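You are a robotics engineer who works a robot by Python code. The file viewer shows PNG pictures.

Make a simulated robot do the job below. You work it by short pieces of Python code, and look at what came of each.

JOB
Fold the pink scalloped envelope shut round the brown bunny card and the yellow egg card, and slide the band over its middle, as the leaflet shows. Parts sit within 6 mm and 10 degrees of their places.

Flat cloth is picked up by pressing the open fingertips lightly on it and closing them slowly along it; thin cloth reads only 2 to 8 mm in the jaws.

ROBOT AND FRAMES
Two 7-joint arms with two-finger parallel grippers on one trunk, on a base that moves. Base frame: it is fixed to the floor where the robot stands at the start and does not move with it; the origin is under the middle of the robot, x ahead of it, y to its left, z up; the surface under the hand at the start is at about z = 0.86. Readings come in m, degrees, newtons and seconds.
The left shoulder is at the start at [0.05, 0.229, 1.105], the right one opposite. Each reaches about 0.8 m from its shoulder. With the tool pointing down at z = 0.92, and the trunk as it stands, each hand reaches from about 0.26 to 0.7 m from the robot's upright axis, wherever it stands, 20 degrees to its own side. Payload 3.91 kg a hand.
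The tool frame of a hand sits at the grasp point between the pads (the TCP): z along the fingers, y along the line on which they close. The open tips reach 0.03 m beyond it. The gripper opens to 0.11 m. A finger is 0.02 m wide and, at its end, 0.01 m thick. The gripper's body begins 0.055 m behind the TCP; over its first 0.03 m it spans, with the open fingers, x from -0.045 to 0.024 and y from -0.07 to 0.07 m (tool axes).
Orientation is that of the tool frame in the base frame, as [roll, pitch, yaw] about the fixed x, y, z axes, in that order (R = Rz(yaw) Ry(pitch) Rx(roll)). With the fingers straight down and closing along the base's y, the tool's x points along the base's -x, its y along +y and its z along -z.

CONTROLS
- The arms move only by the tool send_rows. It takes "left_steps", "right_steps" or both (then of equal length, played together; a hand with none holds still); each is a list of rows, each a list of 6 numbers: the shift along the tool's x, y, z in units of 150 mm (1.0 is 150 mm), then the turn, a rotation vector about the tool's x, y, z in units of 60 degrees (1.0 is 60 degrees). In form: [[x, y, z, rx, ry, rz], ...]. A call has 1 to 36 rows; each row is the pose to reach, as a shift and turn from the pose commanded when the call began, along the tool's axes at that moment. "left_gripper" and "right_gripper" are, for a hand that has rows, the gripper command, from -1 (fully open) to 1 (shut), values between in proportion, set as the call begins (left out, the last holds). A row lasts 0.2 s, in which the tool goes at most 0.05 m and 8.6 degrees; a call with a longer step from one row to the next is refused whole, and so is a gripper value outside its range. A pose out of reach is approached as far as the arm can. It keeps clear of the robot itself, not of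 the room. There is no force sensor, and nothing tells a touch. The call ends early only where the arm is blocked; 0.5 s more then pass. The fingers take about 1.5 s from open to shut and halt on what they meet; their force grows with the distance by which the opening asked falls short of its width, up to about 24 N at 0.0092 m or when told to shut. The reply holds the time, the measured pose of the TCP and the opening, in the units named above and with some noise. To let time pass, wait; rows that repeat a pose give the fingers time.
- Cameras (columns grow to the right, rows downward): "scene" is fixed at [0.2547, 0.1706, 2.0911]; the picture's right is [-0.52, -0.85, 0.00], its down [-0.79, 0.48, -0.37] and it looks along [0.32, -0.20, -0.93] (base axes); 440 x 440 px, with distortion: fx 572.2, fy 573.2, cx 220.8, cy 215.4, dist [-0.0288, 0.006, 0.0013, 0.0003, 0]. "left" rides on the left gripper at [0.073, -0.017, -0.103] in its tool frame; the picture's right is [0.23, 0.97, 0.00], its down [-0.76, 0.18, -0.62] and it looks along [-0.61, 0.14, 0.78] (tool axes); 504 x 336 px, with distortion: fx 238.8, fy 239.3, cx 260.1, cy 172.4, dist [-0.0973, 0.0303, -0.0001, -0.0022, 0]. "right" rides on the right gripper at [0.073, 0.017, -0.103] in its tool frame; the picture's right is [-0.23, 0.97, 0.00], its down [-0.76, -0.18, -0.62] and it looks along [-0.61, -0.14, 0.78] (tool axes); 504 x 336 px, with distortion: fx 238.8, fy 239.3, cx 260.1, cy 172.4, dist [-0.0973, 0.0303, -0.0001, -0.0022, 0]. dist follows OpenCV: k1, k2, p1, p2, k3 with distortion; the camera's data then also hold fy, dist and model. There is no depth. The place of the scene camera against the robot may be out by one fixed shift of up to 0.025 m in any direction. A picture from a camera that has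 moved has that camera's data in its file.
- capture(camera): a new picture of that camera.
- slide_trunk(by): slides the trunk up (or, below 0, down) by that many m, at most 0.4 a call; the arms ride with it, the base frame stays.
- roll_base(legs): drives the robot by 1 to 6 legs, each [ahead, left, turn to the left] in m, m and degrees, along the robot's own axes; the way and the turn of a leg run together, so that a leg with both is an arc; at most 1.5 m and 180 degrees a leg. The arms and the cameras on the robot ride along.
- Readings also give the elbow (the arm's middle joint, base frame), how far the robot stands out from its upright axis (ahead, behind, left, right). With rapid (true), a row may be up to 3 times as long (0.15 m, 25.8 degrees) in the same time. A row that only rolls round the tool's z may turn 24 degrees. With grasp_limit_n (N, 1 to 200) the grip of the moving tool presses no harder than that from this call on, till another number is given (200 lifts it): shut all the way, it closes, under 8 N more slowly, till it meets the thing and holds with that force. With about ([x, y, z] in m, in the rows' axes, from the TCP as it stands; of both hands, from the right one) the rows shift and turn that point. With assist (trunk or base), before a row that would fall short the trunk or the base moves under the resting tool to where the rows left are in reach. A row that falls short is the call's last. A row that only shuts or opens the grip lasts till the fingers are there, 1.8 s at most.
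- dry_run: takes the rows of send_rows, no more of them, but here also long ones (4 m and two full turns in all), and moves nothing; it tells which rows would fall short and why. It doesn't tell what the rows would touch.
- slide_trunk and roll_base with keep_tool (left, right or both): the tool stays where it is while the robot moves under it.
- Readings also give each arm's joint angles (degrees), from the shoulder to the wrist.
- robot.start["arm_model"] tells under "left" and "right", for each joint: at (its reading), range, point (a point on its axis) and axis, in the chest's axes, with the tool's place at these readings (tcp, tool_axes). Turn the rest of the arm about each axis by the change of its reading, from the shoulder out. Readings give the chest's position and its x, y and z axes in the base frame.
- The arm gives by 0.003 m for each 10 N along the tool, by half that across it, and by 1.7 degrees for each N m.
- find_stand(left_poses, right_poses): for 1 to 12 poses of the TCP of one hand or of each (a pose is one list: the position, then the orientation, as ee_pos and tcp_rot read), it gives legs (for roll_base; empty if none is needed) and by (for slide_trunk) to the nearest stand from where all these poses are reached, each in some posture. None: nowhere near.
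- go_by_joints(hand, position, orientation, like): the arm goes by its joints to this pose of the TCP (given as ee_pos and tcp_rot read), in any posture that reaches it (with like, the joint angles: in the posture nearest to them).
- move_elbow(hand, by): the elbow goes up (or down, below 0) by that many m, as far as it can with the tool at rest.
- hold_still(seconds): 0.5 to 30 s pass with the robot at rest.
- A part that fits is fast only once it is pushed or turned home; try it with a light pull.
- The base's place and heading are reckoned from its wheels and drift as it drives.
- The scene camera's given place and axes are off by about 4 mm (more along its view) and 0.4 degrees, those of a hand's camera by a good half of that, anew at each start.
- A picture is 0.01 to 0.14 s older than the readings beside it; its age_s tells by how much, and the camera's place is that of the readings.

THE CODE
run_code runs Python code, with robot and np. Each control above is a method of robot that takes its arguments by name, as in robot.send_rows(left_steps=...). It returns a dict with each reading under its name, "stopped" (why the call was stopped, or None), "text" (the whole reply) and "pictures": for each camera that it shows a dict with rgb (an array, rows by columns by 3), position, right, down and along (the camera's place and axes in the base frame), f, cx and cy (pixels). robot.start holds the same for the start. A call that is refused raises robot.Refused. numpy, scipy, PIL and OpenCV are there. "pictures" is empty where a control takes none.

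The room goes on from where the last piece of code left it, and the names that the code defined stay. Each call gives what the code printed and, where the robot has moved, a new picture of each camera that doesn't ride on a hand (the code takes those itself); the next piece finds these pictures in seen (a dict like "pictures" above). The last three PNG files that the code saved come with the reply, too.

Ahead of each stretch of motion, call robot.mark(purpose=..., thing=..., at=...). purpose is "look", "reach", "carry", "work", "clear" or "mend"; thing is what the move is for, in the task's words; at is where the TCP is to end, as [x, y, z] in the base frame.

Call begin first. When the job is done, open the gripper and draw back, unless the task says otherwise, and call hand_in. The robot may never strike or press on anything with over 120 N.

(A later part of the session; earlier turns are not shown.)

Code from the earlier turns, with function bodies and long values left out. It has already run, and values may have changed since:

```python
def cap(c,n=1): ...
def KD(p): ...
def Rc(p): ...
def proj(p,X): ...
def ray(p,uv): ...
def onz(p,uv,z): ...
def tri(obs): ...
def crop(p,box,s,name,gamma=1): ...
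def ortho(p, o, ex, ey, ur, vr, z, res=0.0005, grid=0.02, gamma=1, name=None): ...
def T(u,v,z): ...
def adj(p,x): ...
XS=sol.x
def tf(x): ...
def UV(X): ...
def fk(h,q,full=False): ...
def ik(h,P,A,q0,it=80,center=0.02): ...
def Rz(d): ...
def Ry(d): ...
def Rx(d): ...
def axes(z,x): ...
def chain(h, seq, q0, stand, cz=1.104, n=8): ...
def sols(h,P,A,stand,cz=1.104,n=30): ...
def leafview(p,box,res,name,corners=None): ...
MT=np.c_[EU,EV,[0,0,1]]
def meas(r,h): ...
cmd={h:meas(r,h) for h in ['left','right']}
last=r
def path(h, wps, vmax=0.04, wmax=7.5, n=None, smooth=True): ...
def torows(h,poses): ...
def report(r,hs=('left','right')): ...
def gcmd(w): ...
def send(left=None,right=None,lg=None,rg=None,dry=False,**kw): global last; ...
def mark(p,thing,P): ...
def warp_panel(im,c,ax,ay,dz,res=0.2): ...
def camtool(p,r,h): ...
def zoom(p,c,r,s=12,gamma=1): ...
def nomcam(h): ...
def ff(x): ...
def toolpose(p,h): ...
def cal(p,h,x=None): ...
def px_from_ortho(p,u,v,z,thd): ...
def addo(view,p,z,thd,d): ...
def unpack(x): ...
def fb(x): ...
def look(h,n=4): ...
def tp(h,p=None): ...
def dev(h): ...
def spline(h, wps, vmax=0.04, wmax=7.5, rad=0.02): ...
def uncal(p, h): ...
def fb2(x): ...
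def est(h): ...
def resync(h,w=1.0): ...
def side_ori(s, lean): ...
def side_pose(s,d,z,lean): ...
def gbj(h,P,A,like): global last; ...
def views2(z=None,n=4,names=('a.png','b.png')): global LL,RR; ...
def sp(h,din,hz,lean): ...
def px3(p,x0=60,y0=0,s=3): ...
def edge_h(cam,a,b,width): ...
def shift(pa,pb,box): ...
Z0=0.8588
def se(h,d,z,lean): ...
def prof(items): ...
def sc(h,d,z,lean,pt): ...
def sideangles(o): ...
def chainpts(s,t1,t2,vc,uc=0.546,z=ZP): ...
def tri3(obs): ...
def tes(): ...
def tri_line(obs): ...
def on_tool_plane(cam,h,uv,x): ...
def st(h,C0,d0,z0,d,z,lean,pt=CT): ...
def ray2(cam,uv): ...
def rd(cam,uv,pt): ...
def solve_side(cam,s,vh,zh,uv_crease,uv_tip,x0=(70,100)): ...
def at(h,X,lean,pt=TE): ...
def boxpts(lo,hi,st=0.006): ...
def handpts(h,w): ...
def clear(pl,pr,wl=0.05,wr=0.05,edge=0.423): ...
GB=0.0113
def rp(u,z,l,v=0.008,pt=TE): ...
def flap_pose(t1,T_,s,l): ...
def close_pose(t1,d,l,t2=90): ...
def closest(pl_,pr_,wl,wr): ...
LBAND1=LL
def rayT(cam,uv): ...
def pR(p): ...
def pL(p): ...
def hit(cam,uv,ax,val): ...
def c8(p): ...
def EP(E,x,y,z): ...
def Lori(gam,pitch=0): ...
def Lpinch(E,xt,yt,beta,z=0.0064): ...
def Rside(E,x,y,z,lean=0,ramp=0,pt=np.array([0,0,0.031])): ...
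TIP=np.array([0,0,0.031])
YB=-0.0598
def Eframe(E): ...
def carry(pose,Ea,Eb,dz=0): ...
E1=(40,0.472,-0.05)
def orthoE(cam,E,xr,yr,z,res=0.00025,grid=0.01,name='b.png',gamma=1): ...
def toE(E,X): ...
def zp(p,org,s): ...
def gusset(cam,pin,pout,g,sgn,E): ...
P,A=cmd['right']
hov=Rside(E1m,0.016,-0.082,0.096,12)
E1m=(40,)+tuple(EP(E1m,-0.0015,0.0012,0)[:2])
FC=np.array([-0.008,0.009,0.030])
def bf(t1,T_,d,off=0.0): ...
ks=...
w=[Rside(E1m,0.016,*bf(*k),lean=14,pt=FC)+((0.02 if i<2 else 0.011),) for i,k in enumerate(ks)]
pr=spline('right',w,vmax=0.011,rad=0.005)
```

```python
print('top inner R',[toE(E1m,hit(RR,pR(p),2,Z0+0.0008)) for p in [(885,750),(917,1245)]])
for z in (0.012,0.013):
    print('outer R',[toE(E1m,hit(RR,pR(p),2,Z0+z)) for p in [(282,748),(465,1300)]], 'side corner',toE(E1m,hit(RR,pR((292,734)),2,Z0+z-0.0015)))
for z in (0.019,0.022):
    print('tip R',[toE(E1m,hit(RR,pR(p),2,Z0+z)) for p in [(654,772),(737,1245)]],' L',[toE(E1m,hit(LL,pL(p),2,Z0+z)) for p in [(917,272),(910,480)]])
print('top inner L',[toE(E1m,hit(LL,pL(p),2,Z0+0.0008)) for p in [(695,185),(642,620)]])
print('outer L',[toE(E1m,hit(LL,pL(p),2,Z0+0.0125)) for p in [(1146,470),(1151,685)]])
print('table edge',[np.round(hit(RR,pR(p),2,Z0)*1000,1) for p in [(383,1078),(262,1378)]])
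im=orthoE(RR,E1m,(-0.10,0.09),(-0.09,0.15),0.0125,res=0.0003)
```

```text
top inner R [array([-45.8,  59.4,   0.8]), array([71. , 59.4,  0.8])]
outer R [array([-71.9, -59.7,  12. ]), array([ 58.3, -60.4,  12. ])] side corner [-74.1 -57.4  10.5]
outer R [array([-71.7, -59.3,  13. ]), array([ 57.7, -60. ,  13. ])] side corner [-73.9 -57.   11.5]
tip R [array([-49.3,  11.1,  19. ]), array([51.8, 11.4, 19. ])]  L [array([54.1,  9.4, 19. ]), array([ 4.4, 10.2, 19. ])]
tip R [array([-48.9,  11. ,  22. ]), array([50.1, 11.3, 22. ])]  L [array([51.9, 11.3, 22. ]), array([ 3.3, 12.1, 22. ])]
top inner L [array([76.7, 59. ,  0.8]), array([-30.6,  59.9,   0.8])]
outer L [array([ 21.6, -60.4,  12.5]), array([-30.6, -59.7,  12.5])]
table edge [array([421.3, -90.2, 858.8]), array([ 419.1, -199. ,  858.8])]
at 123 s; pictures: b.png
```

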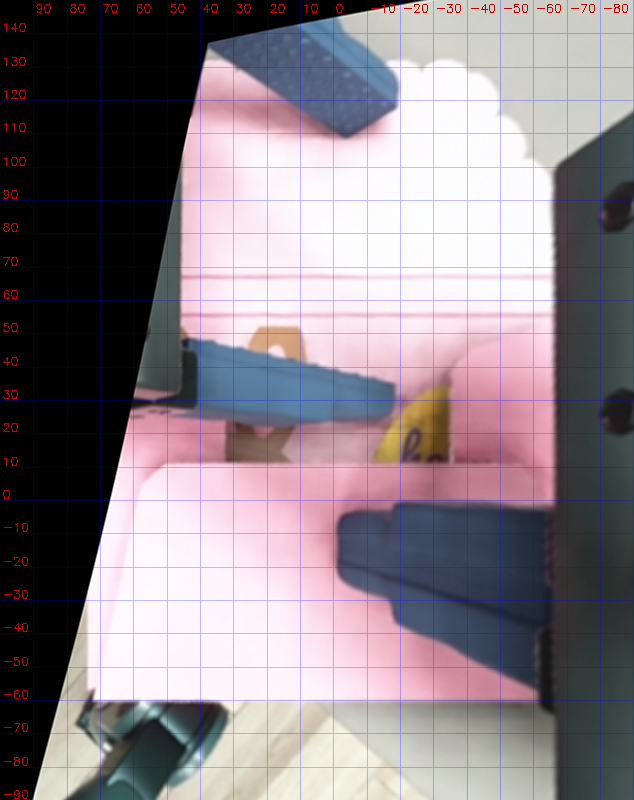

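```python
E1m=(40,)+tuple(EP(E1m,0.0023,-0.0002,0)[:2]); print(E1m)
def Lside(E,x,y,z,lean,roll):
    A=Rz(E[0])@side_ori(1,lean)@Rz(roll)
    return EP(E,x,y,z)-A@TIP, A
print(np.round(Lside(E1m,0,0,0,90,90)[1]-Lori(-50),3))
P,A=cmd['left']; print(toE(E1m,P+A@TIP))
w=[(P+[0,0,0.012],A,0.012),(P+[0,0,0.012]-A[:,2]*0.035,A),Lside(E1m,-0.070,0.030,0.062,68,30),Lside(E1m,-0.108,-0.035,0.045,86,75),Lside(E1m,-0.098,-0.052,0.0075,90,90)]
pl=spline('left',w,vmax=0.03,wmax=8,rad=0.012)
print(len(pl)); clear(pl,[cmd['right']],0.08,0.0)
ql=last['left_joint angles']; ch=MT.T@np.array(last['chest position'])
chain('left',[(str(i),)+p for i,p in enumerate(pl)][1::2],ql,(ch[0],ch[1]),ch[2],n=3)
r=send(left=pl,dry=True)
```

```text
(40, np.float64(0.47421450389020664), np.float64(-0.0498388400786189))
[[-0. -0.  0.]
 [ 0.  0. -0.]
 [ 0.  0. -0.]]
[11.7 76.9  5. ]
15
hands,tableL,tableR,leaflet [(15, 9, 19, 145), (21, 27, 19, 164), (26, 31, 19, 181), (35, 30, 19, 198), (51, 30, 19, 215), (62, 30, 19, 235), (65, 68, 19, 252), (70, 74, 19, 265), (68, 77, 19, 278), (70, 79, 19, 293), (74, 80, 19, 304), (78, 999, 19, 307), (88, 999, 19, 308), (103, 999, 19, 298), (98, 999, 19, 287)]
left 1 [  70.   42.  -81.  120. -131.   49.   35.] err 0.000 0.0 elbow [0.33 0.43 1.02]
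left 3 [  59.   47.  -73.  130. -143.   50.   27.] err 0.000 0.0 elbow [0.3  0.44 0.99]
left 5 [  36.   47.  -56.  138. -152.   49.    7.] err 0.000 0.0 elbow [0.24 0.45 0.93]
left 7 [   8.   35.  -35.  142. -154.   50.  -27.] err 0.000 0.0 elbow [0.15 0.4  0.85]
left 9 [ -13.   18.  -23.  143. -148.   48.  -70.] err 0.000 0.0 elbow [0.05 0.32 0.81]
left 11 [ -24.   14.  -20.  143. -139.   40. -101.] err 0.000 0.0 elbow [-0.    0.3   0.82]
left 13 [ -26.   21.  -27.  138. -132.   23. -123.] err 0.000 0.0 elbow [-0.01  0.34  0.83]
15 rows: every row is in reach
at 123 s; pictures: scene
```

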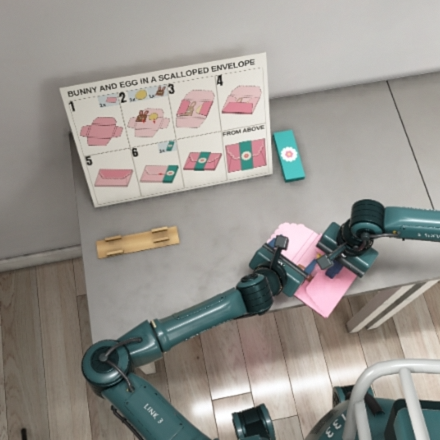

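```python
w=[(P+[0,0,0.012],A,0.012),(P+[0,0,0.012]-A[:,2]*0.030,A),Lside(E1m,-0.062,0.022,0.052,68,30),Lside(E1m,-0.100,-0.038,0.030,85,70),Lside(E1m,-0.094,-0.052,0.0075,90,90)]
pl=spline('left',w,vmax=0.028,wmax=7.5,rad=0.012)
print(len(pl)); clear(pl,[cmd['right']],0.08,0.0)
for P_,A_ in pl: print(toE(E1m,P_+A_@np.array([-0.01,0.045,0.031])),end=' ')
r=send(left=pl,dry=True)
mark('reach','pink scalloped envelope',pl[-1][0])
send(left=pl)
views2(n=3)
tes(); dev('left')
```

```text
16
hands,tableL,tableR,leaflet [(15, 9, 19, 145), (21, 24, 19, 162), (21, 27, 19, 178), (27, 25, 19, 193), (41, 23, 19, 209), (52, 22, 19, 226), (59, 58, 19, 243), (65, 63, 19, 256), (71, 64, 19, 268), (78, 64, 19, 281), (82, 65, 19, 294), (88, 999, 19, 301), (95, 999, 19, 303), (97, 999, 19, 298), (95, 999, 19, 291), (95, 999, 19, 285)]
[ 2.3 32.1  9.4] [-14.4  31.5  24.7] [-28.5  24.2  27.3] [-40.2  14.8  25.9] [-51.7   5.6  24.7] [-62.8  -3.3  23.8] [-73.  -11.7  22.2] [-79.1 -17.6  15.3] [-84.4 -23.    8. ] [-89.4 -28.2   1.4] [-94.3 -33.3  -4.7] [-99.  -38.3 -10.2] [-102.7  -43.   -15.4] [-100.9  -43.3  -23. ] [-97.4 -42.5 -30.6] [-94.  -42.  -37.5] 16 rows: every row is in reach
left uvz [355.1  12.6 867.5] d [1.1 0.1 1.2] drot [-0.01 -0.14  0.3 ] w 0.08 q [ -18.   31.  -39.  133. -165.    8.  -94.]
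t 127.8 stopped None chest [0.0486, -0.0138, 1.1034]
left TE [380.7  -5.9 866.4]
right TE [474.7 -69.7 877.6]
left true [353.03  11.24 866.4 ] dev [-1.   -1.25  0.1 ] rot [-0.01 -0.09  0.31]
at 128 s; pictures: scene, a.png
```

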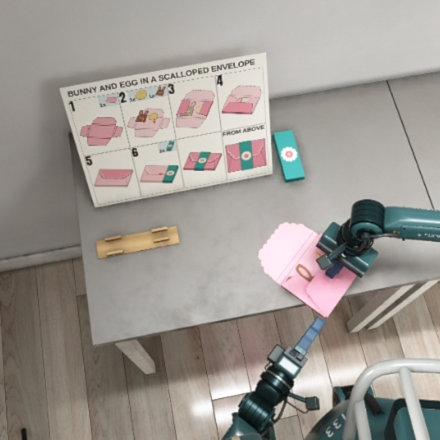

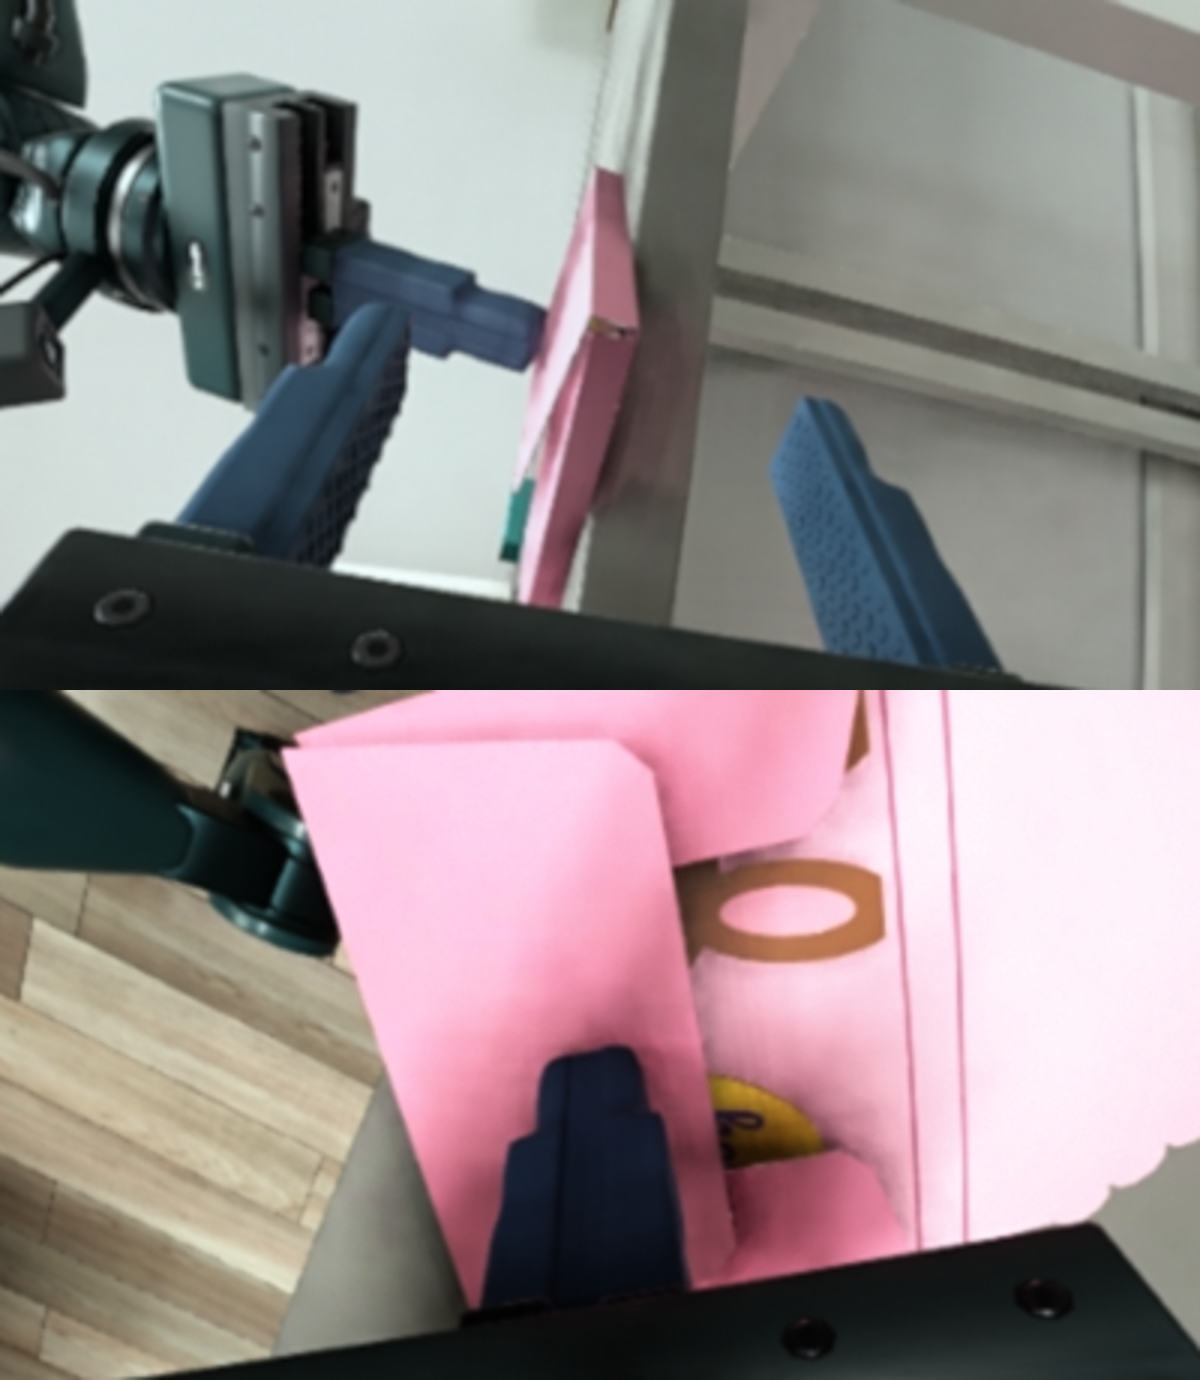

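```python
crop(LL,(220,45,300,135),12,'a.png',gamma=0.7)
def hitE(cam,uv,E,ax,val):
    o,d=rayT(cam,uv); oo,R_=Eframe(E); M=np.array([[0,-1,0],[1,0,0],[0,0,1]])@R_.T
    o=M@(o-oo); d=M@d; t=(val-o[ax])/d[ax]; return np.round((o+t*d)*1000,1)
print('corner top/bot (plane y)',[hitE(LL,pL(p),E1m,1,-0.0602) for p in [(590,317),(638,329),(597,168),(622,177)]])
print('corner top/bot (plane x)',[hitE(LL,pL(p),E1m,0,-0.0747) for p in [(590,317),(638,329)]])
print('left wall',[hitE(LL,pL(p),E1m,0,-0.0754) for p in [(594,335),(636,342),(528,600),(560,604)]])
P,A=est('left'); print(toE(E1m,P+A@TIP), np.round(Rz(-40)@A,3))
```

```text
corner top/bot (plane y) [array([-71.9, -60.2,  12.2]), array([-72.7, -60.2,   0.9]), array([ 76.2, -60.2,  11.2]), array([ 71.2, -60.2,   1.1])]
corner top/bot (plane x) [array([-74.7, -61.4,  12.4]), array([-74.7, -61. ,   1.3])]
left wall [array([-75.4, -57.7,  10.7]), array([-75.4, -58.2,   1. ]), array([-75.4,  28.9,  11.5]), array([-75.4,  28.4,   1.9])]
[-93.5 -52.2   8.2] [[-1.     0.001  0.005]
 [-0.005 -0.001 -1.   ]
 [-0.001 -1.     0.001]]
at 128 s; pictures: a.png
```

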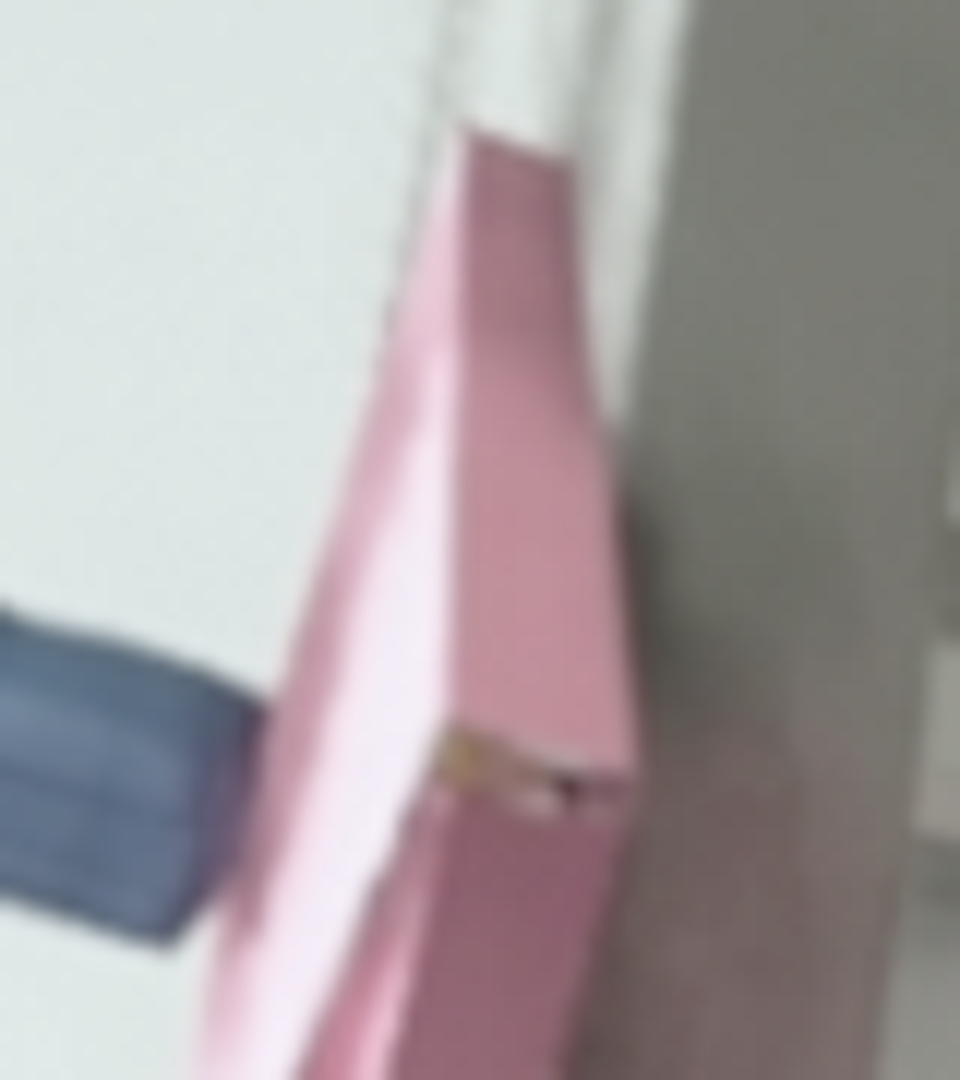

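```python
g1=Lside(E1m,-0.040,-0.054,0.0068,90,90)
pl=spline('left',[Lside(E1m,-0.060,-0.054,0.0068,90,90),g1+(0.008,)],vmax=0.016,rad=0.005)
mark('reach','pink scalloped envelope',g1[0])
send(left=pl,lg=0.032)
send(left=[g1],lg=0.0098,grasp_limit_n=8)
views2(n=2)
tes(); dev('left'); print(last['left_grip_width'])
```

```text
left uvz [386.4 -30.  866. ] d [-0.8  0.2  0.4] drot [-0.15 -0.13 -0.2 ] w 0.056 q [ -12.   19.  -40.  126. -151.   15. -112.]
t 129.4 stopped None chest [0.0486, -0.0138, 1.1036]
left uvz [386.3 -30.  866. ] d [-0.9  0.2  0.4] drot [-0.08 -0.06 -0.1 ] w 0.0114 q [ -12.   19.  -40.  126. -152.   15. -111.]
t 132.8 stopped None chest [0.0486, -0.0138, 1.1036]
left TE [415.9 -48.6 865.9]
right TE [474.8 -69.6 877.5]
left true [388.25 -31.27 865.82] dev [ 1.04 -1.11  0.22] rot [-0.13 -0.07  0.08]
0.0114
at 133 s; pictures: scene, a.png
```

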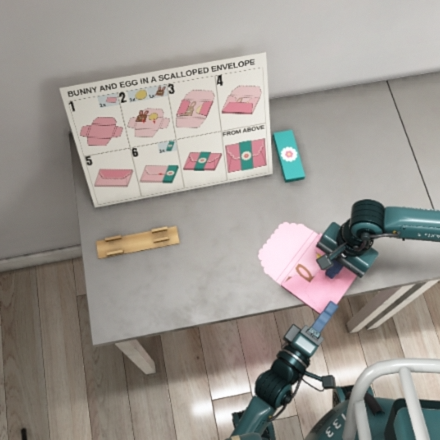

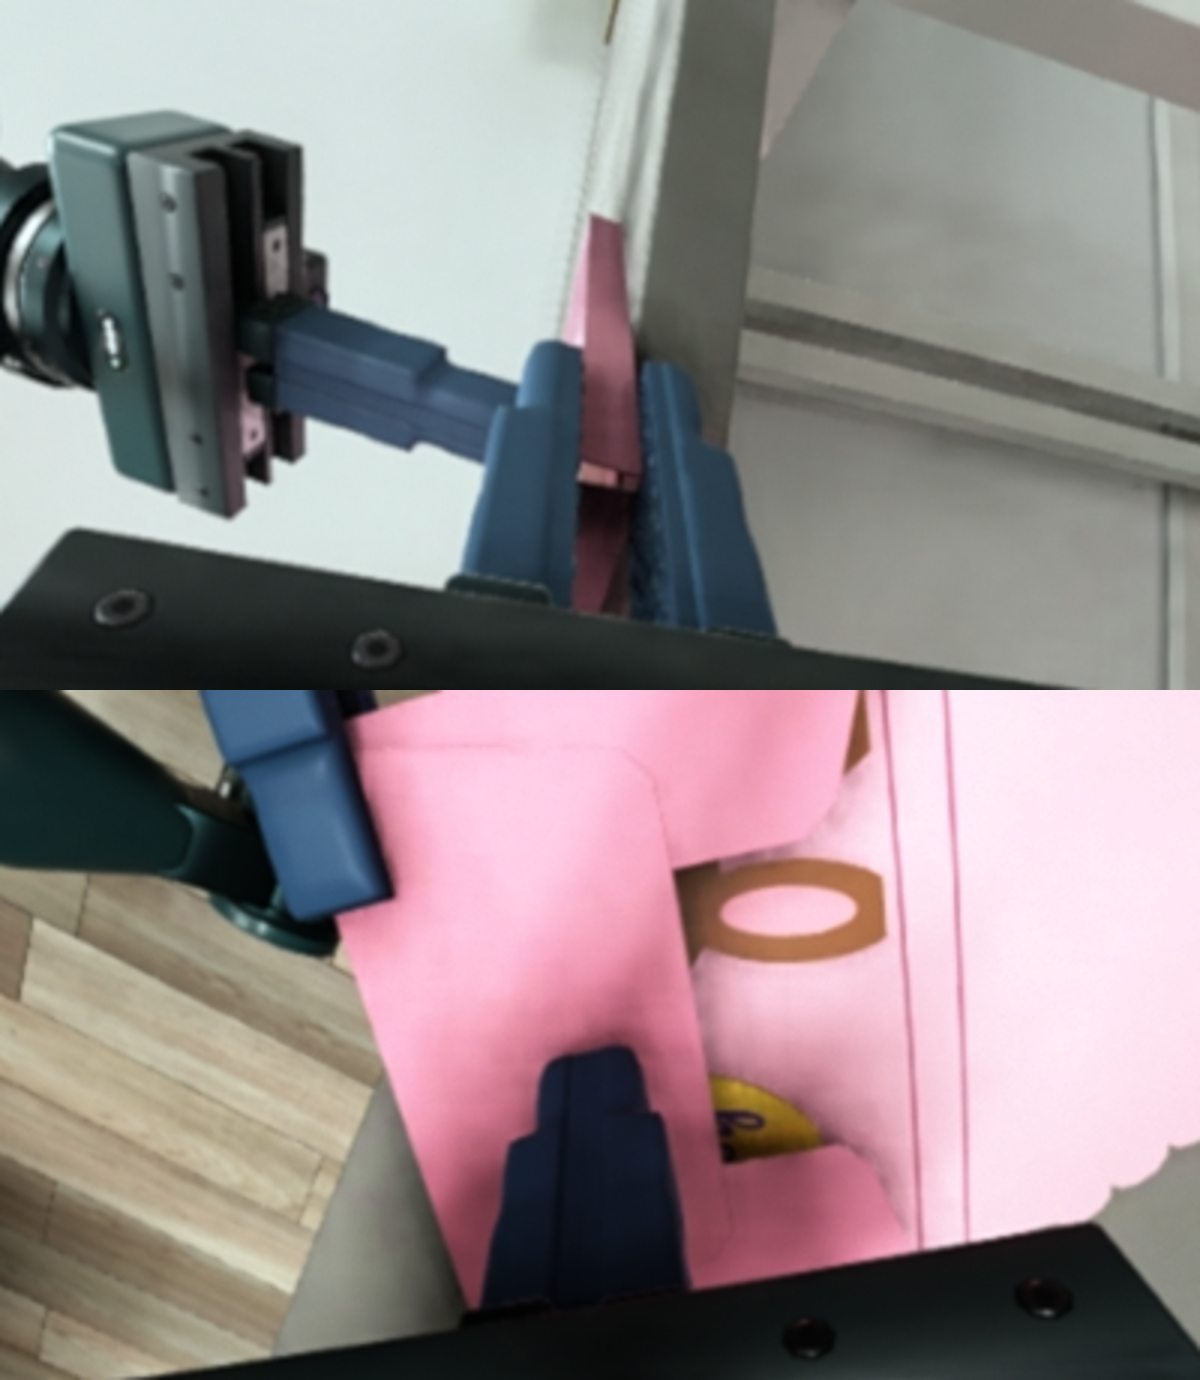

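```python
def frame(phi,uc,vc,dz=0,tilt=0):
    R0=Rz(phi); piv=np.array([-0.054,0,0.006]); Rt=Ry(-tilt)
    return np.array([uc,vc,Z0+dz])+R0@(piv-Rt@piv), R0@Rt
def loc(x,y,z): return np.array([y,-x,z])
def rel(F,pose): return F[1].T@(pose[0]-F[0]), F[1].T@pose[1]
def app(F,r): return F[0]+F[1]@r[0], F[1]@r[1]
def toF(F,X):
    q=F[1].T@(np.array(X)-F[0]); return np.round(np.array([-q[1],q[0],q[2]])*1000,1)
def Rrel(x,y,z,ramp=0,lean=0,pt=TIP):
    A=Ry(ramp)@side_ori(-1,lean); return loc(x,y,z)-A@pt, A
F1m=frame(*E1m); relL=rel(F1m,cmd['left'])
GA=(45,0.440,-0.055,0.014,3.0); FA=frame(*GA)
WT=0.09; PF=np.array([0,WT/2,0.031])
print('flap tip',FA[0]+FA[1]@loc(0,0.1423,0)-[0,0,Z0])
hovT=app(FA,Rrel(0.005,0.1423+0.010,0.022,17,0,PF))
n=10
ss=[(1-np.cos(np.pi*k/n))/2 for k in range(1,n+1)]
G0=np.array(E1m+(0.0,0.0))
def Gs(s):
    g=G0+(np.array(GA)-G0)*s; g[3]=GA[3]*min(1,s*2.5)**0.7; return g
pl=[cmd['left']]*2+[app(frame(*Gs(s)),relL) for s in ss]
P,A=cmd['right']
pr=spline('right',[(P+[0,0,0.022],A,0.014),(P+[0.005,0.01,0.045],A,0.02),app(FA,Rrel(0.005,0.125,0.040,14,2,PF))+(0.02,),hovT+(0.015,)],vmax=0.02,rad=0.012)
print(len(pl),len(pr)); clear(pl,pr,0.012,WT)
r=send(left=pl,right=pr,dry=True)
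# later left poses
for d in (0,0.06,0.125):
    Ff=frame(45,0.435-d*0.7071,-0.055+d*0.7071,0.001,0)
    A=Lori(-45); Pp=Ff[0]+Ff[1]@loc(-0.033,-0.001,0.006)-A@TIP
    r=send(left=[(Pp,A)],dry=True)
    chain('left',[('d%.3f'%d,Pp,A)],last['left_joint angles'],(ch[0],ch[1]),ch[2],n=8)
```

```text
flap tip [0.54065311 0.04565311 0.02428177]
12 9
hands,tableL,tableR,leaflet [(38, 999, 32, 273), (45, 999, 46, 273), (52, 999, 61, 231), (53, 999, 63, 213), (55, 999, 62, 205), (65, 999, 61, 199), (77, 999, 58, 191), (90, 999, 51, 180), (103, 999, 44, 169), (106, 999, 44, 169), (109, 999, 44, 169), (110, 999, 44, 169)]
12 rows: left hand would fall short: row 5, 6, 7, 8, 9, 10, 11, 12 (row 5: the arm would meet the robot's body; short by 0.006 m and 1.0 degrees; the last pose is in reach with the trunk moved by -0.05 m; with assist the robot looks for a place from which the rows are in reach)
1 rows: every row is in reach
left d0.000 [ -21.   11.  -31.  128. -138.   19. -132.] err 0.000 0.0 elbow [0.   0.28 0.81]
1 rows: every row is in reach
left d0.060 [ -29.   24.  -29.  135. -133.   11. -133.] err 0.000 0.0 elbow [-0.03  0.35  0.84]
1 rows: left hand would fall short: row 1 (row 1: the arm would meet the robot's body; short by 0.016 m and 1.0 degrees; no clear posture reaches the last pose from here; it does with the base -0.071 m ahead and 0.071 to the left; it does with the tool turned by [-19.0, -9.0, -21.0] degrees about the base axes; with assist the robot looks for a place from which the rows are in reach)
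left d0.125 [ -38.   43.  -30.  140. -126.   -6. -134.] err 0.000 0.0 elbow [-0.03  0.44  0.91]
at 133 s; pictures: scene
```

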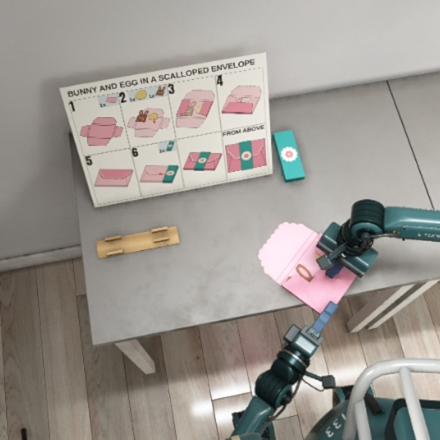

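```python
for phi,uc,vc in [(45,0.435,-0.02),(45,0.435,0.02),(40,0.432,-0.05),(40,0.432,-0.02),(40,0.432,0.01),(45,0.435,-0.09)]:
    print(phi,uc,vc,end=' ')
    r=send(left=[app(frame(phi,uc,vc,0.0,0),relL)],dry=True)
```

```text
45 0.435 -0.02 1 rows: left hand would fall short: row 1 (row 1: the arm would meet the robot's body; short by 0.039 m and 4.0 degrees; the last pose is in reach with the trunk moved by -0.05 m; with assist the robot looks for a place from which the rows are in reach)
45 0.435 0.02 1 rows: every row is in reach
40 0.432 -0.05 1 rows: left hand would fall short: row 1 (row 1: the arm would meet the robot's body; short by 0.032 m and 0.0 degrees; another posture of the arm reaches the last pose; with assist the robot looks for a place from which the rows are in reach)
40 0.432 -0.02 1 rows: every row is in reach
40 0.432 0.01 1 rows: every row is in reach
45 0.435 -0.09 1 rows: left hand would fall short: row 1 (row 1: the arm would meet the robot's body; short by 0.059 m and 4.0 degrees; no clear posture reaches the last pose from here; it does with the base -0.071 m ahead and 0.071 to the left; it does with the tool turned by [-10.0, -5.0, -11.0] degrees about the base axes; with assist the robot looks for a place from which the rows are in reach)
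at 133 s; pictures: scene
```

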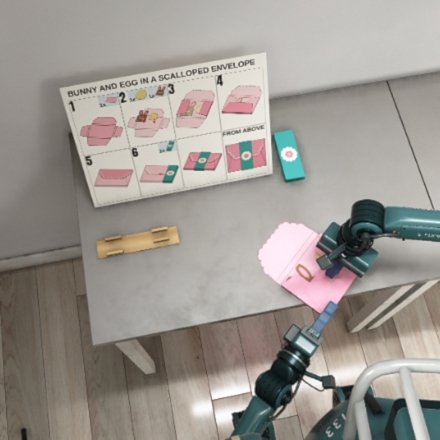

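```python
GA=(40,0.436,-0.008,0.014,3.0); FA=frame(*GA)
hovT=app(FA,Rrel(0.005,0.1423+0.008,0.020,18,0,PF))
def Gs(s,sv):
    g=G0+(np.array(GA)-G0)*s; g[2]=G0[2]+(GA[2]-G0[2])*sv; g[3]=GA[3]*min(1,sv*2.5)**0.7; return g
n=8
ease=lambda t:(1-np.cos(np.pi*np.clip(t,0,1)))/2
pl=[cmd['left']]+[app(frame(*Gs(ease((k-1)/(n-1)),ease(k/(n-1)))),relL) for k in range(1,n+1)]
P,A=cmd['right']
pr=spline('right',[(P+[0,0,0.022],A,0.014),(P+[0.005,0.015,0.045],A,0.022),app(FA,Rrel(0.005,0.125,0.038,15,2,PF))+(0.024,),hovT+(0.015,)],vmax=0.024,rad=0.012)
print(len(pl),len(pr)); clear(pl,pr,0.012,WT)
r=send(left=pl,right=pr,dry=True)
low=app(FA,Rrel(0.005,0.1423-0.002,-0.014,20,0,PF))
r=send(left=pl,right=pr+[low],dry=True)
```

```text
9 10
hands,tableL,tableR,leaflet [(38, 999, 32, 273), (43, 999, 46, 274), (49, 999, 61, 226), (49, 999, 63, 211), (55, 999, 61, 206), (65, 999, 60, 200), (78, 999, 59, 195), (91, 999, 56, 187), (100, 999, 49, 176), (108, 999, 42, 164)]
10 rows: every row is in reach
11 rows: every row is in reach
at 133 s; pictures: scene
```

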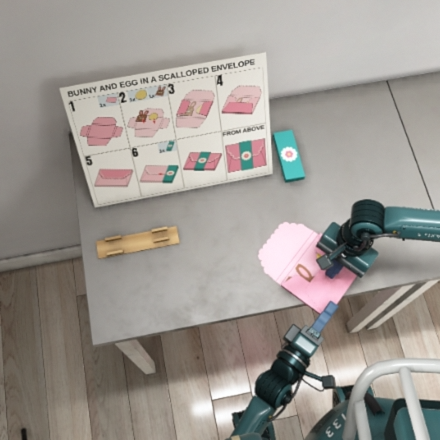

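```python
mark('reach','scalloped top flap of the envelope',pr[-1][0])
send(left=pl,right=pr,rg=WT)
views2(n=3)
tes(); print(last['left_grip_width'],last['right_grip_width'])
```

```text
left uvz [347.2  10.6 878.7] d [-1.7 -1.1 -0.9] drot [-0.29 -0.12 -0.12] w 0.0113 q [ -22.   27.  -35.  135. -143.   13. -122.]
right uvz [526.7  60.5 946.6] d [ 0.3 -0.9  1.5] drot [0.09 0.21 0.2 ] w 0.0904 q [ 103.  -10. -108.   54.  -63.   96.  -71.]
t 135.3 stopped None chest [0.0489, -0.0147, 1.1054]
left TE [377.3  -5.8 879.6]
right TE [526.5  48.8 917.2]
0.0113 0.0904
at 135 s; pictures: scene, a.png
```

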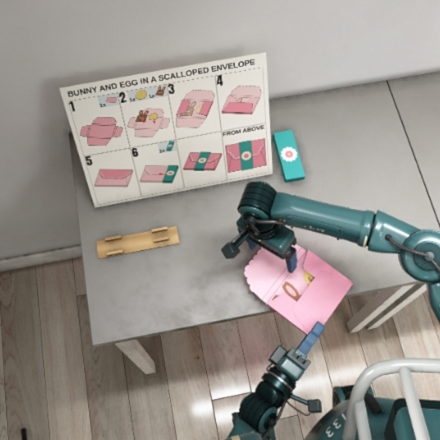

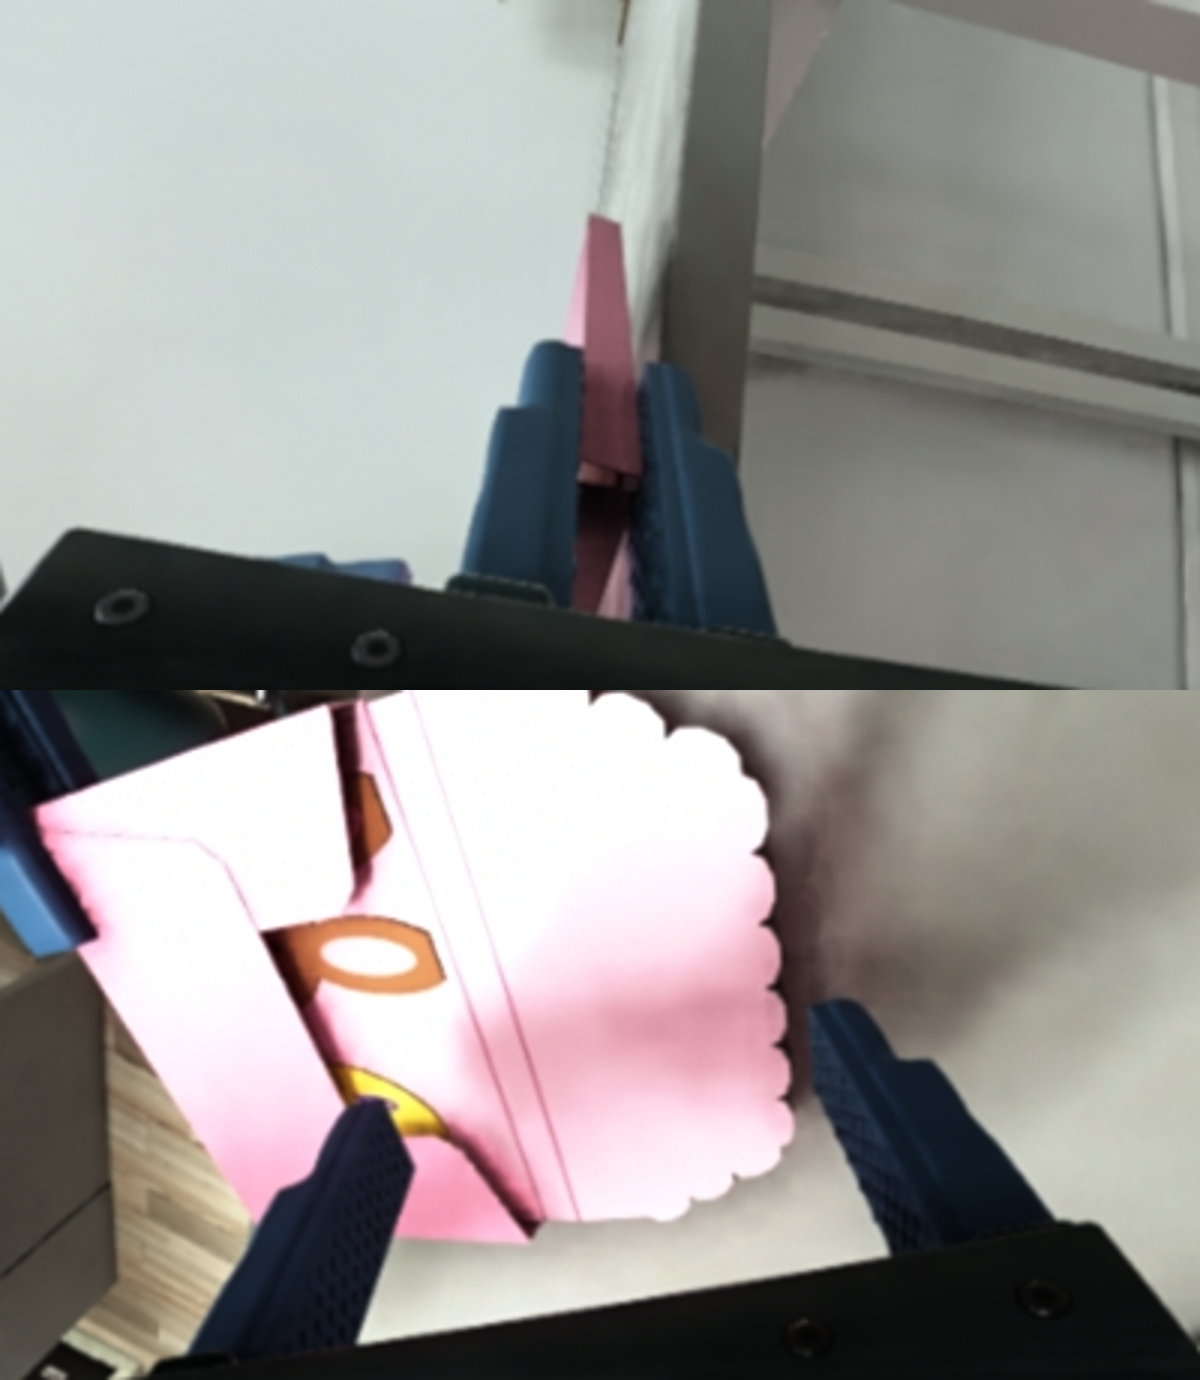

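```python
def hitF(cam,uv,F,ax,val):
    o,d=rayT(cam,uv); M=np.array([[0,-1,0],[1,0,0],[0,0,1]])@F[1].T
    o=M@(o-F[0]); d=M@d; t=(val-o[ax])/d[ax]; return np.round((o+t*d)*1000,1)
for z in (-0.008,-0.004,0.0008,0.004):
    a=hitF(RR,pR((364,702)),FA,2,z); b=hitF(RR,pR((540,1222)),FA,2,z)
    print('z',z,'inner',a,b,round(np.linalg.norm(a-b),1))
    N=[hitF(RR,pR(p),FA,2,z) for p in [(752,853),(760,924),(766,987),(772,1045),(777,1098)]]
    print('    notches',N[0],N[2],N[-1],round(np.linalg.norm(N[0]-N[-1]),1),'apex',hitF(RR,pR((787,1015)),FA,2,z))
# reference: flat flap seen earlier
print('ref notches', [toE(E1m,hit(LBAND1,np.array([0,0]),2,Z0))][0]*0)
P,A=est('right'); print('pad tip',toF(FA,P+A@PF),'pad in picture',on_tool_plane(RR,'right',pR((810,1010)),0.01))
crop(RR,(220,0,340,190),6,'a.png',gamma=1.6)
```

```text
z -0.008 inner [-74.9  54.8  -8. ] [82.9 52.  -8. ] 157.8
    notches [-28.3 137.8  -8. ] [  3.2 137.8  -8. ] [ 34.9 137.9  -8. ] 63.2 apex [ 10.9 142.3  -8. ]
z -0.004 inner [-74.8  57.5  -4. ] [79.3 54.7 -4. ] 154.1
    notches [-29.3 138.5  -4. ] [  1.5 138.5  -4. ] [ 32.4 138.6  -4. ] 61.7 apex [  9.  142.9  -4. ]
z 0.0008 inner [-74.6  60.7   0.8] [75.  58.   0.8] 149.6
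    notches [-30.4 139.3   0.8] [ -0.6 139.3   0.8] [ 29.4 139.4   0.8] 59.8 apex [  6.7 143.6   0.8]
z 0.004 inner [-74.5  62.8   4. ] [72.1 60.2  4. ] 146.6
    notches [-31.2 139.9   4. ] [ -2.  139.9   4. ] [ 27.4 140.    4. ] 58.6 apex [  5.2 144.    4. ]
ref notches [0. 0. 0.]
pad tip [  5.  150.2  21.8] pad in picture [10.  45.3 27.9]
at 135 s; pictures: a.png
```

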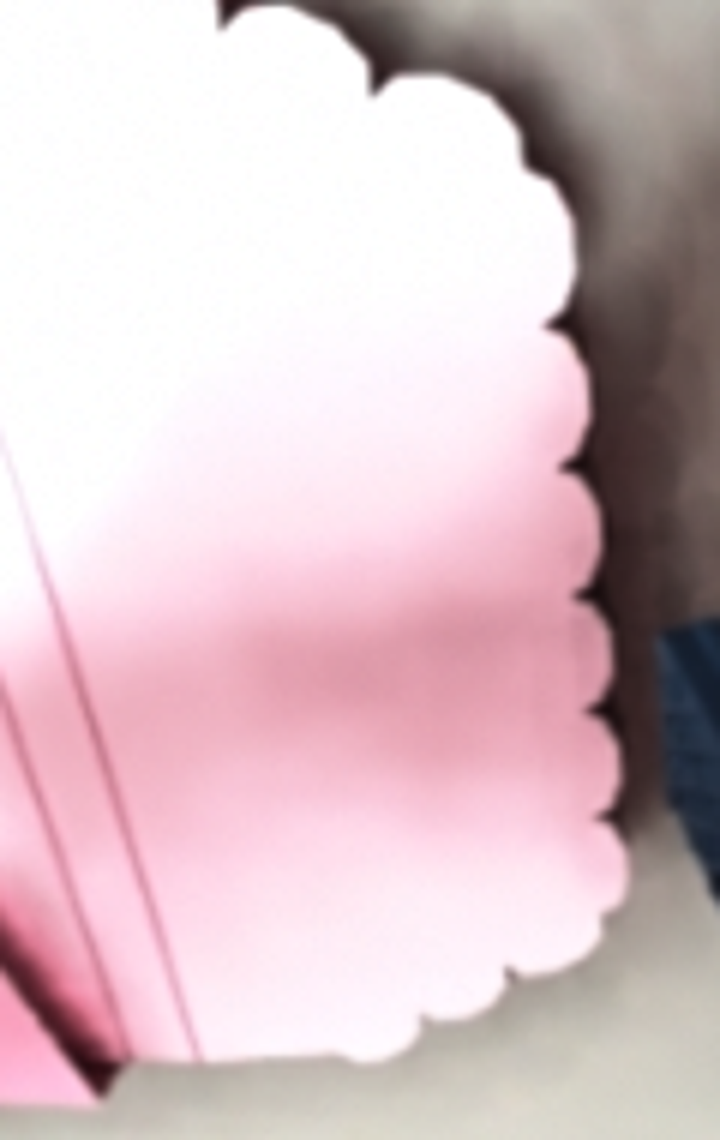

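```python
resync('right',0.6)
YT=0.05965; RC=0.0831; GT=0.0124; XR=0.005
def top_face(chi,s,ramp):
    c,r=np.radians([chi,ramp])
    return YT+RC*np.cos(c)-s*np.sin(r), 0.0004+RC*np.sin(c)-s*np.cos(r), ramp
def top_edge(t1,T_,d,ramp):
    t1,T_=np.radians([t1,T_])
    return YT+GT*np.cos(t1)+d*np.cos(T_)+0.0006*np.sin(T_), 0.0005+GT*np.sin(t1)+d*np.sin(T_)-0.0006*np.cos(T_), ramp
seq=[(0.149,0.006,21),(0.145,-0.009,23),(0.1385,-0.0155,23)]
seq+=[top_face(*k) for k in [(3,.0165,23),(9,.0155,23),(16,.0145,22),(24,.0135,20),(32,.0128,17),(41,.012,13),(50,.0113,9),(59,.0107,6),(68,.0102,3),(77,.010,1),(86,.010,0)]]
seq+=[top_edge(*k) for k in [(86,97,.060,0),(92,108,.059,0),(94,119,.058,0),(94,130,.057,0)]]
GB_=(40,0.434,-0.008,0.0006,0.0); n=len(seq)
Gk=[np.array(GA)+(np.array(GB_)-np.array(GA))*ease((k-8)/7) for k in range(n)]
pr=[app(frame(*g),Rrel(XR,y,z,r,0,PF)) for g,(y,z,r) in zip(Gk,seq)]
pl=[app(frame(*g),relL) for g in Gk]
for s_ in seq: print(np.round([s_[0]*1000,s_[1]*1000,s_[2]],1),end=' ')
clear(pl,pr,0.012,WT)
r=send(left=pl,right=pr,dry=True)
```

```text
[149.   6.  21.] [145.  -9.  23.] [138.5 -15.5  23. ] [136.2 -10.4  23. ] [135.7  -0.9  23. ] [134.1   9.9  22. ] [130.9  21.5  20. ] [126.4  32.2  17. ] [119.7  43.2  13. ] [111.3  52.9   9. ] [101.3  61.    6. ] [90.2 67.3  3. ] [78.2 71.4  1. ] [65.4 73.3  0. ] [53.8 72.5  0. ] [41.6 69.2  0. ] [31.2 63.9  0. ] [22.6 56.9  0. ] hands,tableL,tableR,leaflet [(107, 999, 28, 154), (103, 999, 12, 146), (96, 999, 5, 147), (94, 999, 10, 151), (95, 999, 20, 156), (95, 999, 30, 164), (94, 999, 42, 175), (91, 999, 53, 187), (86, 999, 65, 198), (80, 999, 73, 209), (75, 999, 78, 218), (69, 999, 80, 226), (65, 999, 80, 234), (62, 999, 77, 241), (61, 999, 74, 247), (58, 999, 70, 253), (54, 999, 64, 257), (49, 999, 58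, 259)]
18 rows: every row is in reach
at 135 s; pictures: scene
```

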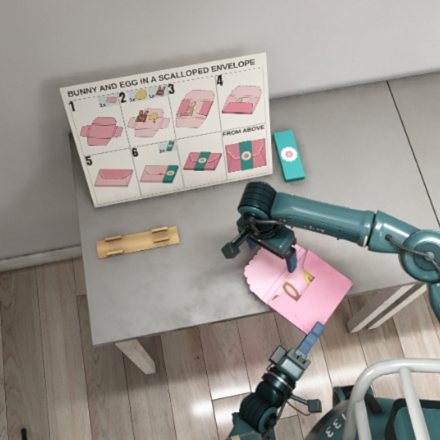

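```python
mark('work','scalloped top flap of the envelope',pr[-2][0])
send(left=pl[:-1],right=pr[:-1])
FB=frame(*GB_)
views2(n=2)
tes(); print(last['left_grip_width'],last['right_grip_width'])
```

```text
left uvz [347.   10.9 866.3] d [ 0.  -0.8  0.1] drot [-0.02 -0.28 -0.  ] w 0.0113 q [ -22.   27.  -35.  133. -138.   11. -124.]
right uvz [427.4 -21.2 953.2] d [ 0.8 -0.5 -1.1] drot [ 0.05 -0.22  0.  ] w 0.0905 q [ 114.   19. -109.  109.  -71.   73.  -46.]
t 139.1 stopped None chest [0.0503, -0.0137, 1.1043]
left TE [375.6  -6.2 866.6]
right TE [432.5 -29.3 922.4]
0.0113 0.0905
at 139 s; pictures: scene, a.png
```

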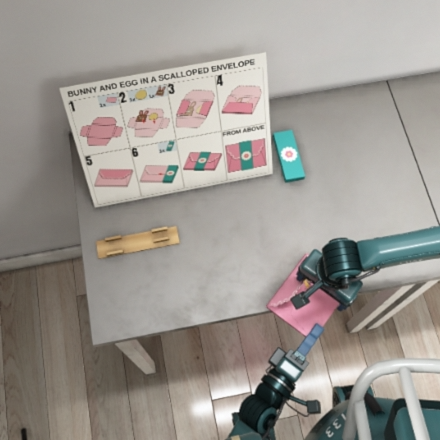

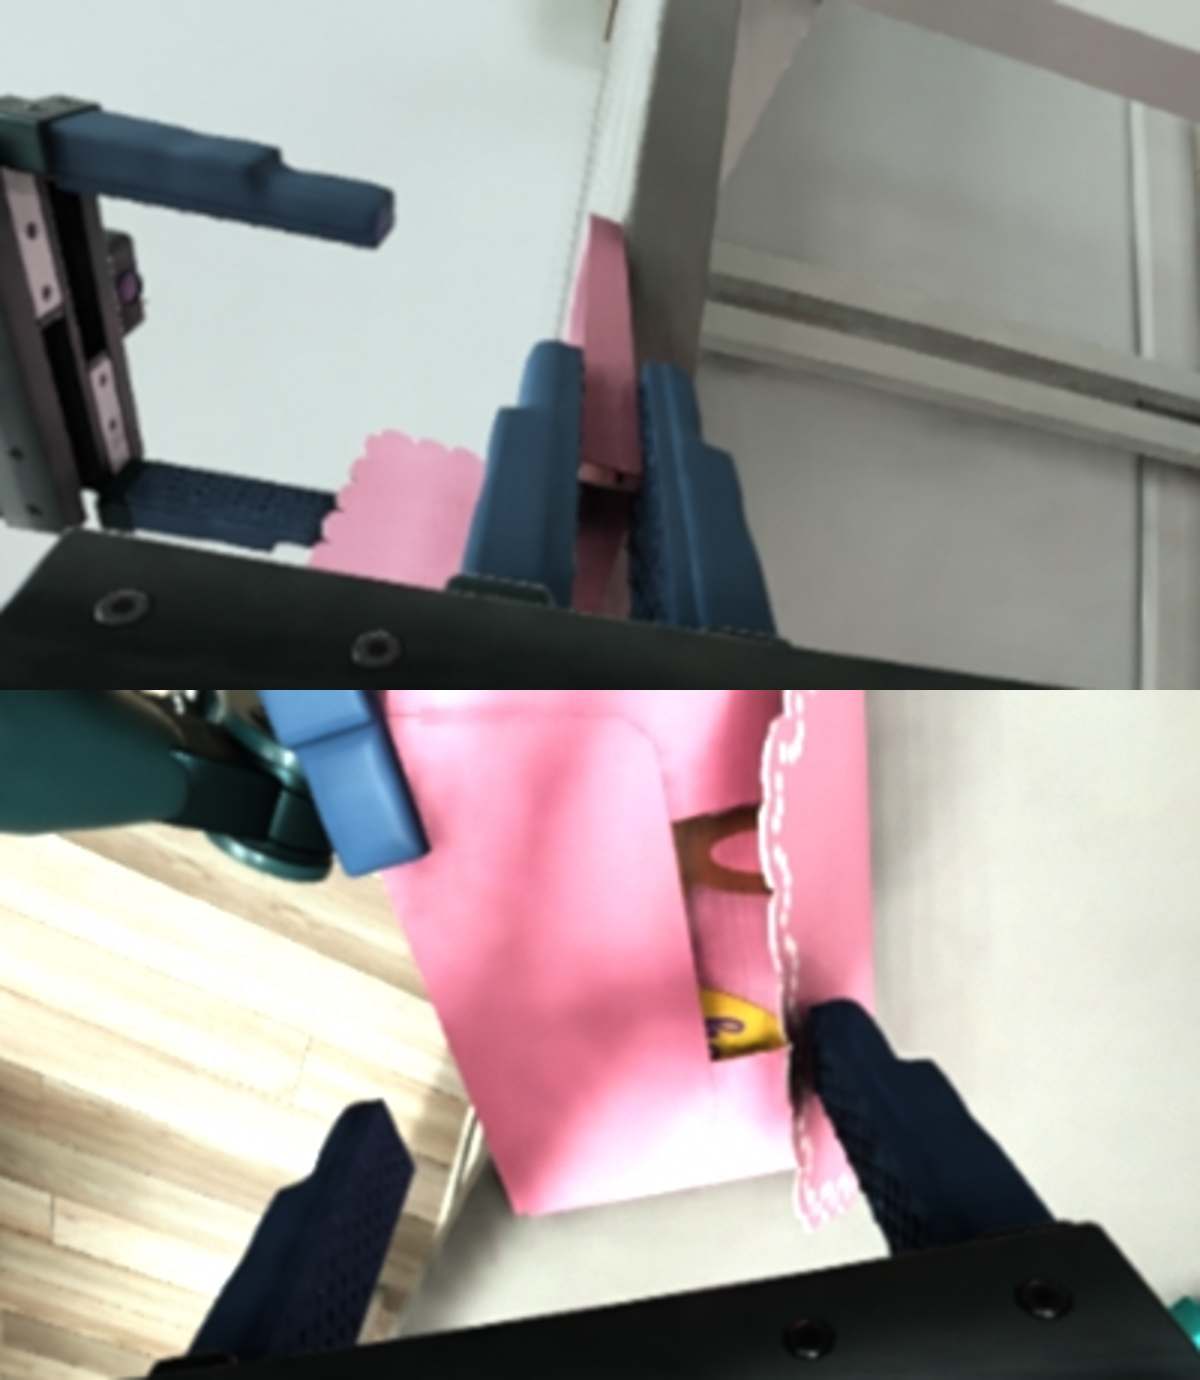

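```python
print('near wall',[hitF(RR,pR(p),FB,2,0.0125) for p in [(385,877),(517,1213)]])
print('right wall',[hitF(RR,pR(p),FB,2,0.011) for p in [(535,1216),(790,1168)]])
for z in (0.001,0.004,0.008,0.013):
    print('far outline z',z,[hitF(RR,pR(p),FB,2,z) for p in [(866,700),(874,1000)]])
for z in (0.068,0.072,0.076):
    print('tip z',z,[hitF(RR,pR(p),FB,2,z) for p in [(760,800),(770,900),(790,1060)]],' L',[hitF(LL,pL(p),FB,2,z) for p in [(322,525),(336,497)]])
for y in (0.02,0.024,0.028): print('L tip y',y,[hitF(LL,pL(p),FB,1,y) for p in [(322,525),(336,497),(352,462)]])
crop(RR,(260,0,380,190),6,'a.png',gamma=1.3)
S=adj(cap('scene',3),XS); crop(S,(255,235,365,345),9,'b.png')
```

```text
near wall [array([-38.1, -58.5,  12.5]), array([ 71.6, -58.5,  12.5])]
right wall [array([ 75.3, -53.5,  11. ]), array([75.3, 32.3, 11. ])]
far outline z 0.001 [array([-48.2,  62.6,   1. ]), array([27.9, 62.8,  1. ])]
far outline z 0.004 [array([-48.6,  61.7,   4. ]), array([26.5, 61.9,  4. ])]
far outline z 0.008 [array([-49. ,  60.5,   8. ]), array([24.5, 60.6,  8. ])]
far outline z 0.013 [array([-49.5,  59. ,  13. ]), array([22.1, 59.1, 13. ])]
tip z 0.068 [array([-44.4,  24.6,  68. ]), array([-27.9,  24.5,  68. ]), array([ 4.5, 25.4, 68. ])]  L [array([-31.5,   2.7,  68. ]), array([-19.1,   3.1,  68. ])]
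tip z 0.072 [array([-45.2,  23.9,  72. ]), array([-29.1,  23.8,  72. ]), array([ 2.2, 24.7, 72. ])]  L [array([-18.9,  14.1,  72. ]), array([-5.3, 14.6, 72. ])]
tip z 0.076 [array([-45.9,  23.2,  76. ]), array([-30.4,  23.2,  76. ]), array([-0., 24., 76.])]  L [array([-6.3, 25.5, 76. ]), array([ 8.4, 26. , 76. ])]
L tip y 0.02 [array([-12.4,  20. ,  74.1]), array([ 1.2, 20. , 73.9]), array([20.1, 20. , 74.1])]
L tip y 0.024 [array([-8. , 24. , 75.5]), array([ 6. , 24. , 75.3]), array([25.4, 24. , 75.6])]
L tip y 0.028 [array([-3.6, 28. , 76.9]), array([10.8, 28. , 76.7]), array([30.7, 28. , 77. ])]
at 139 s; pictures: a.png, b.png
```

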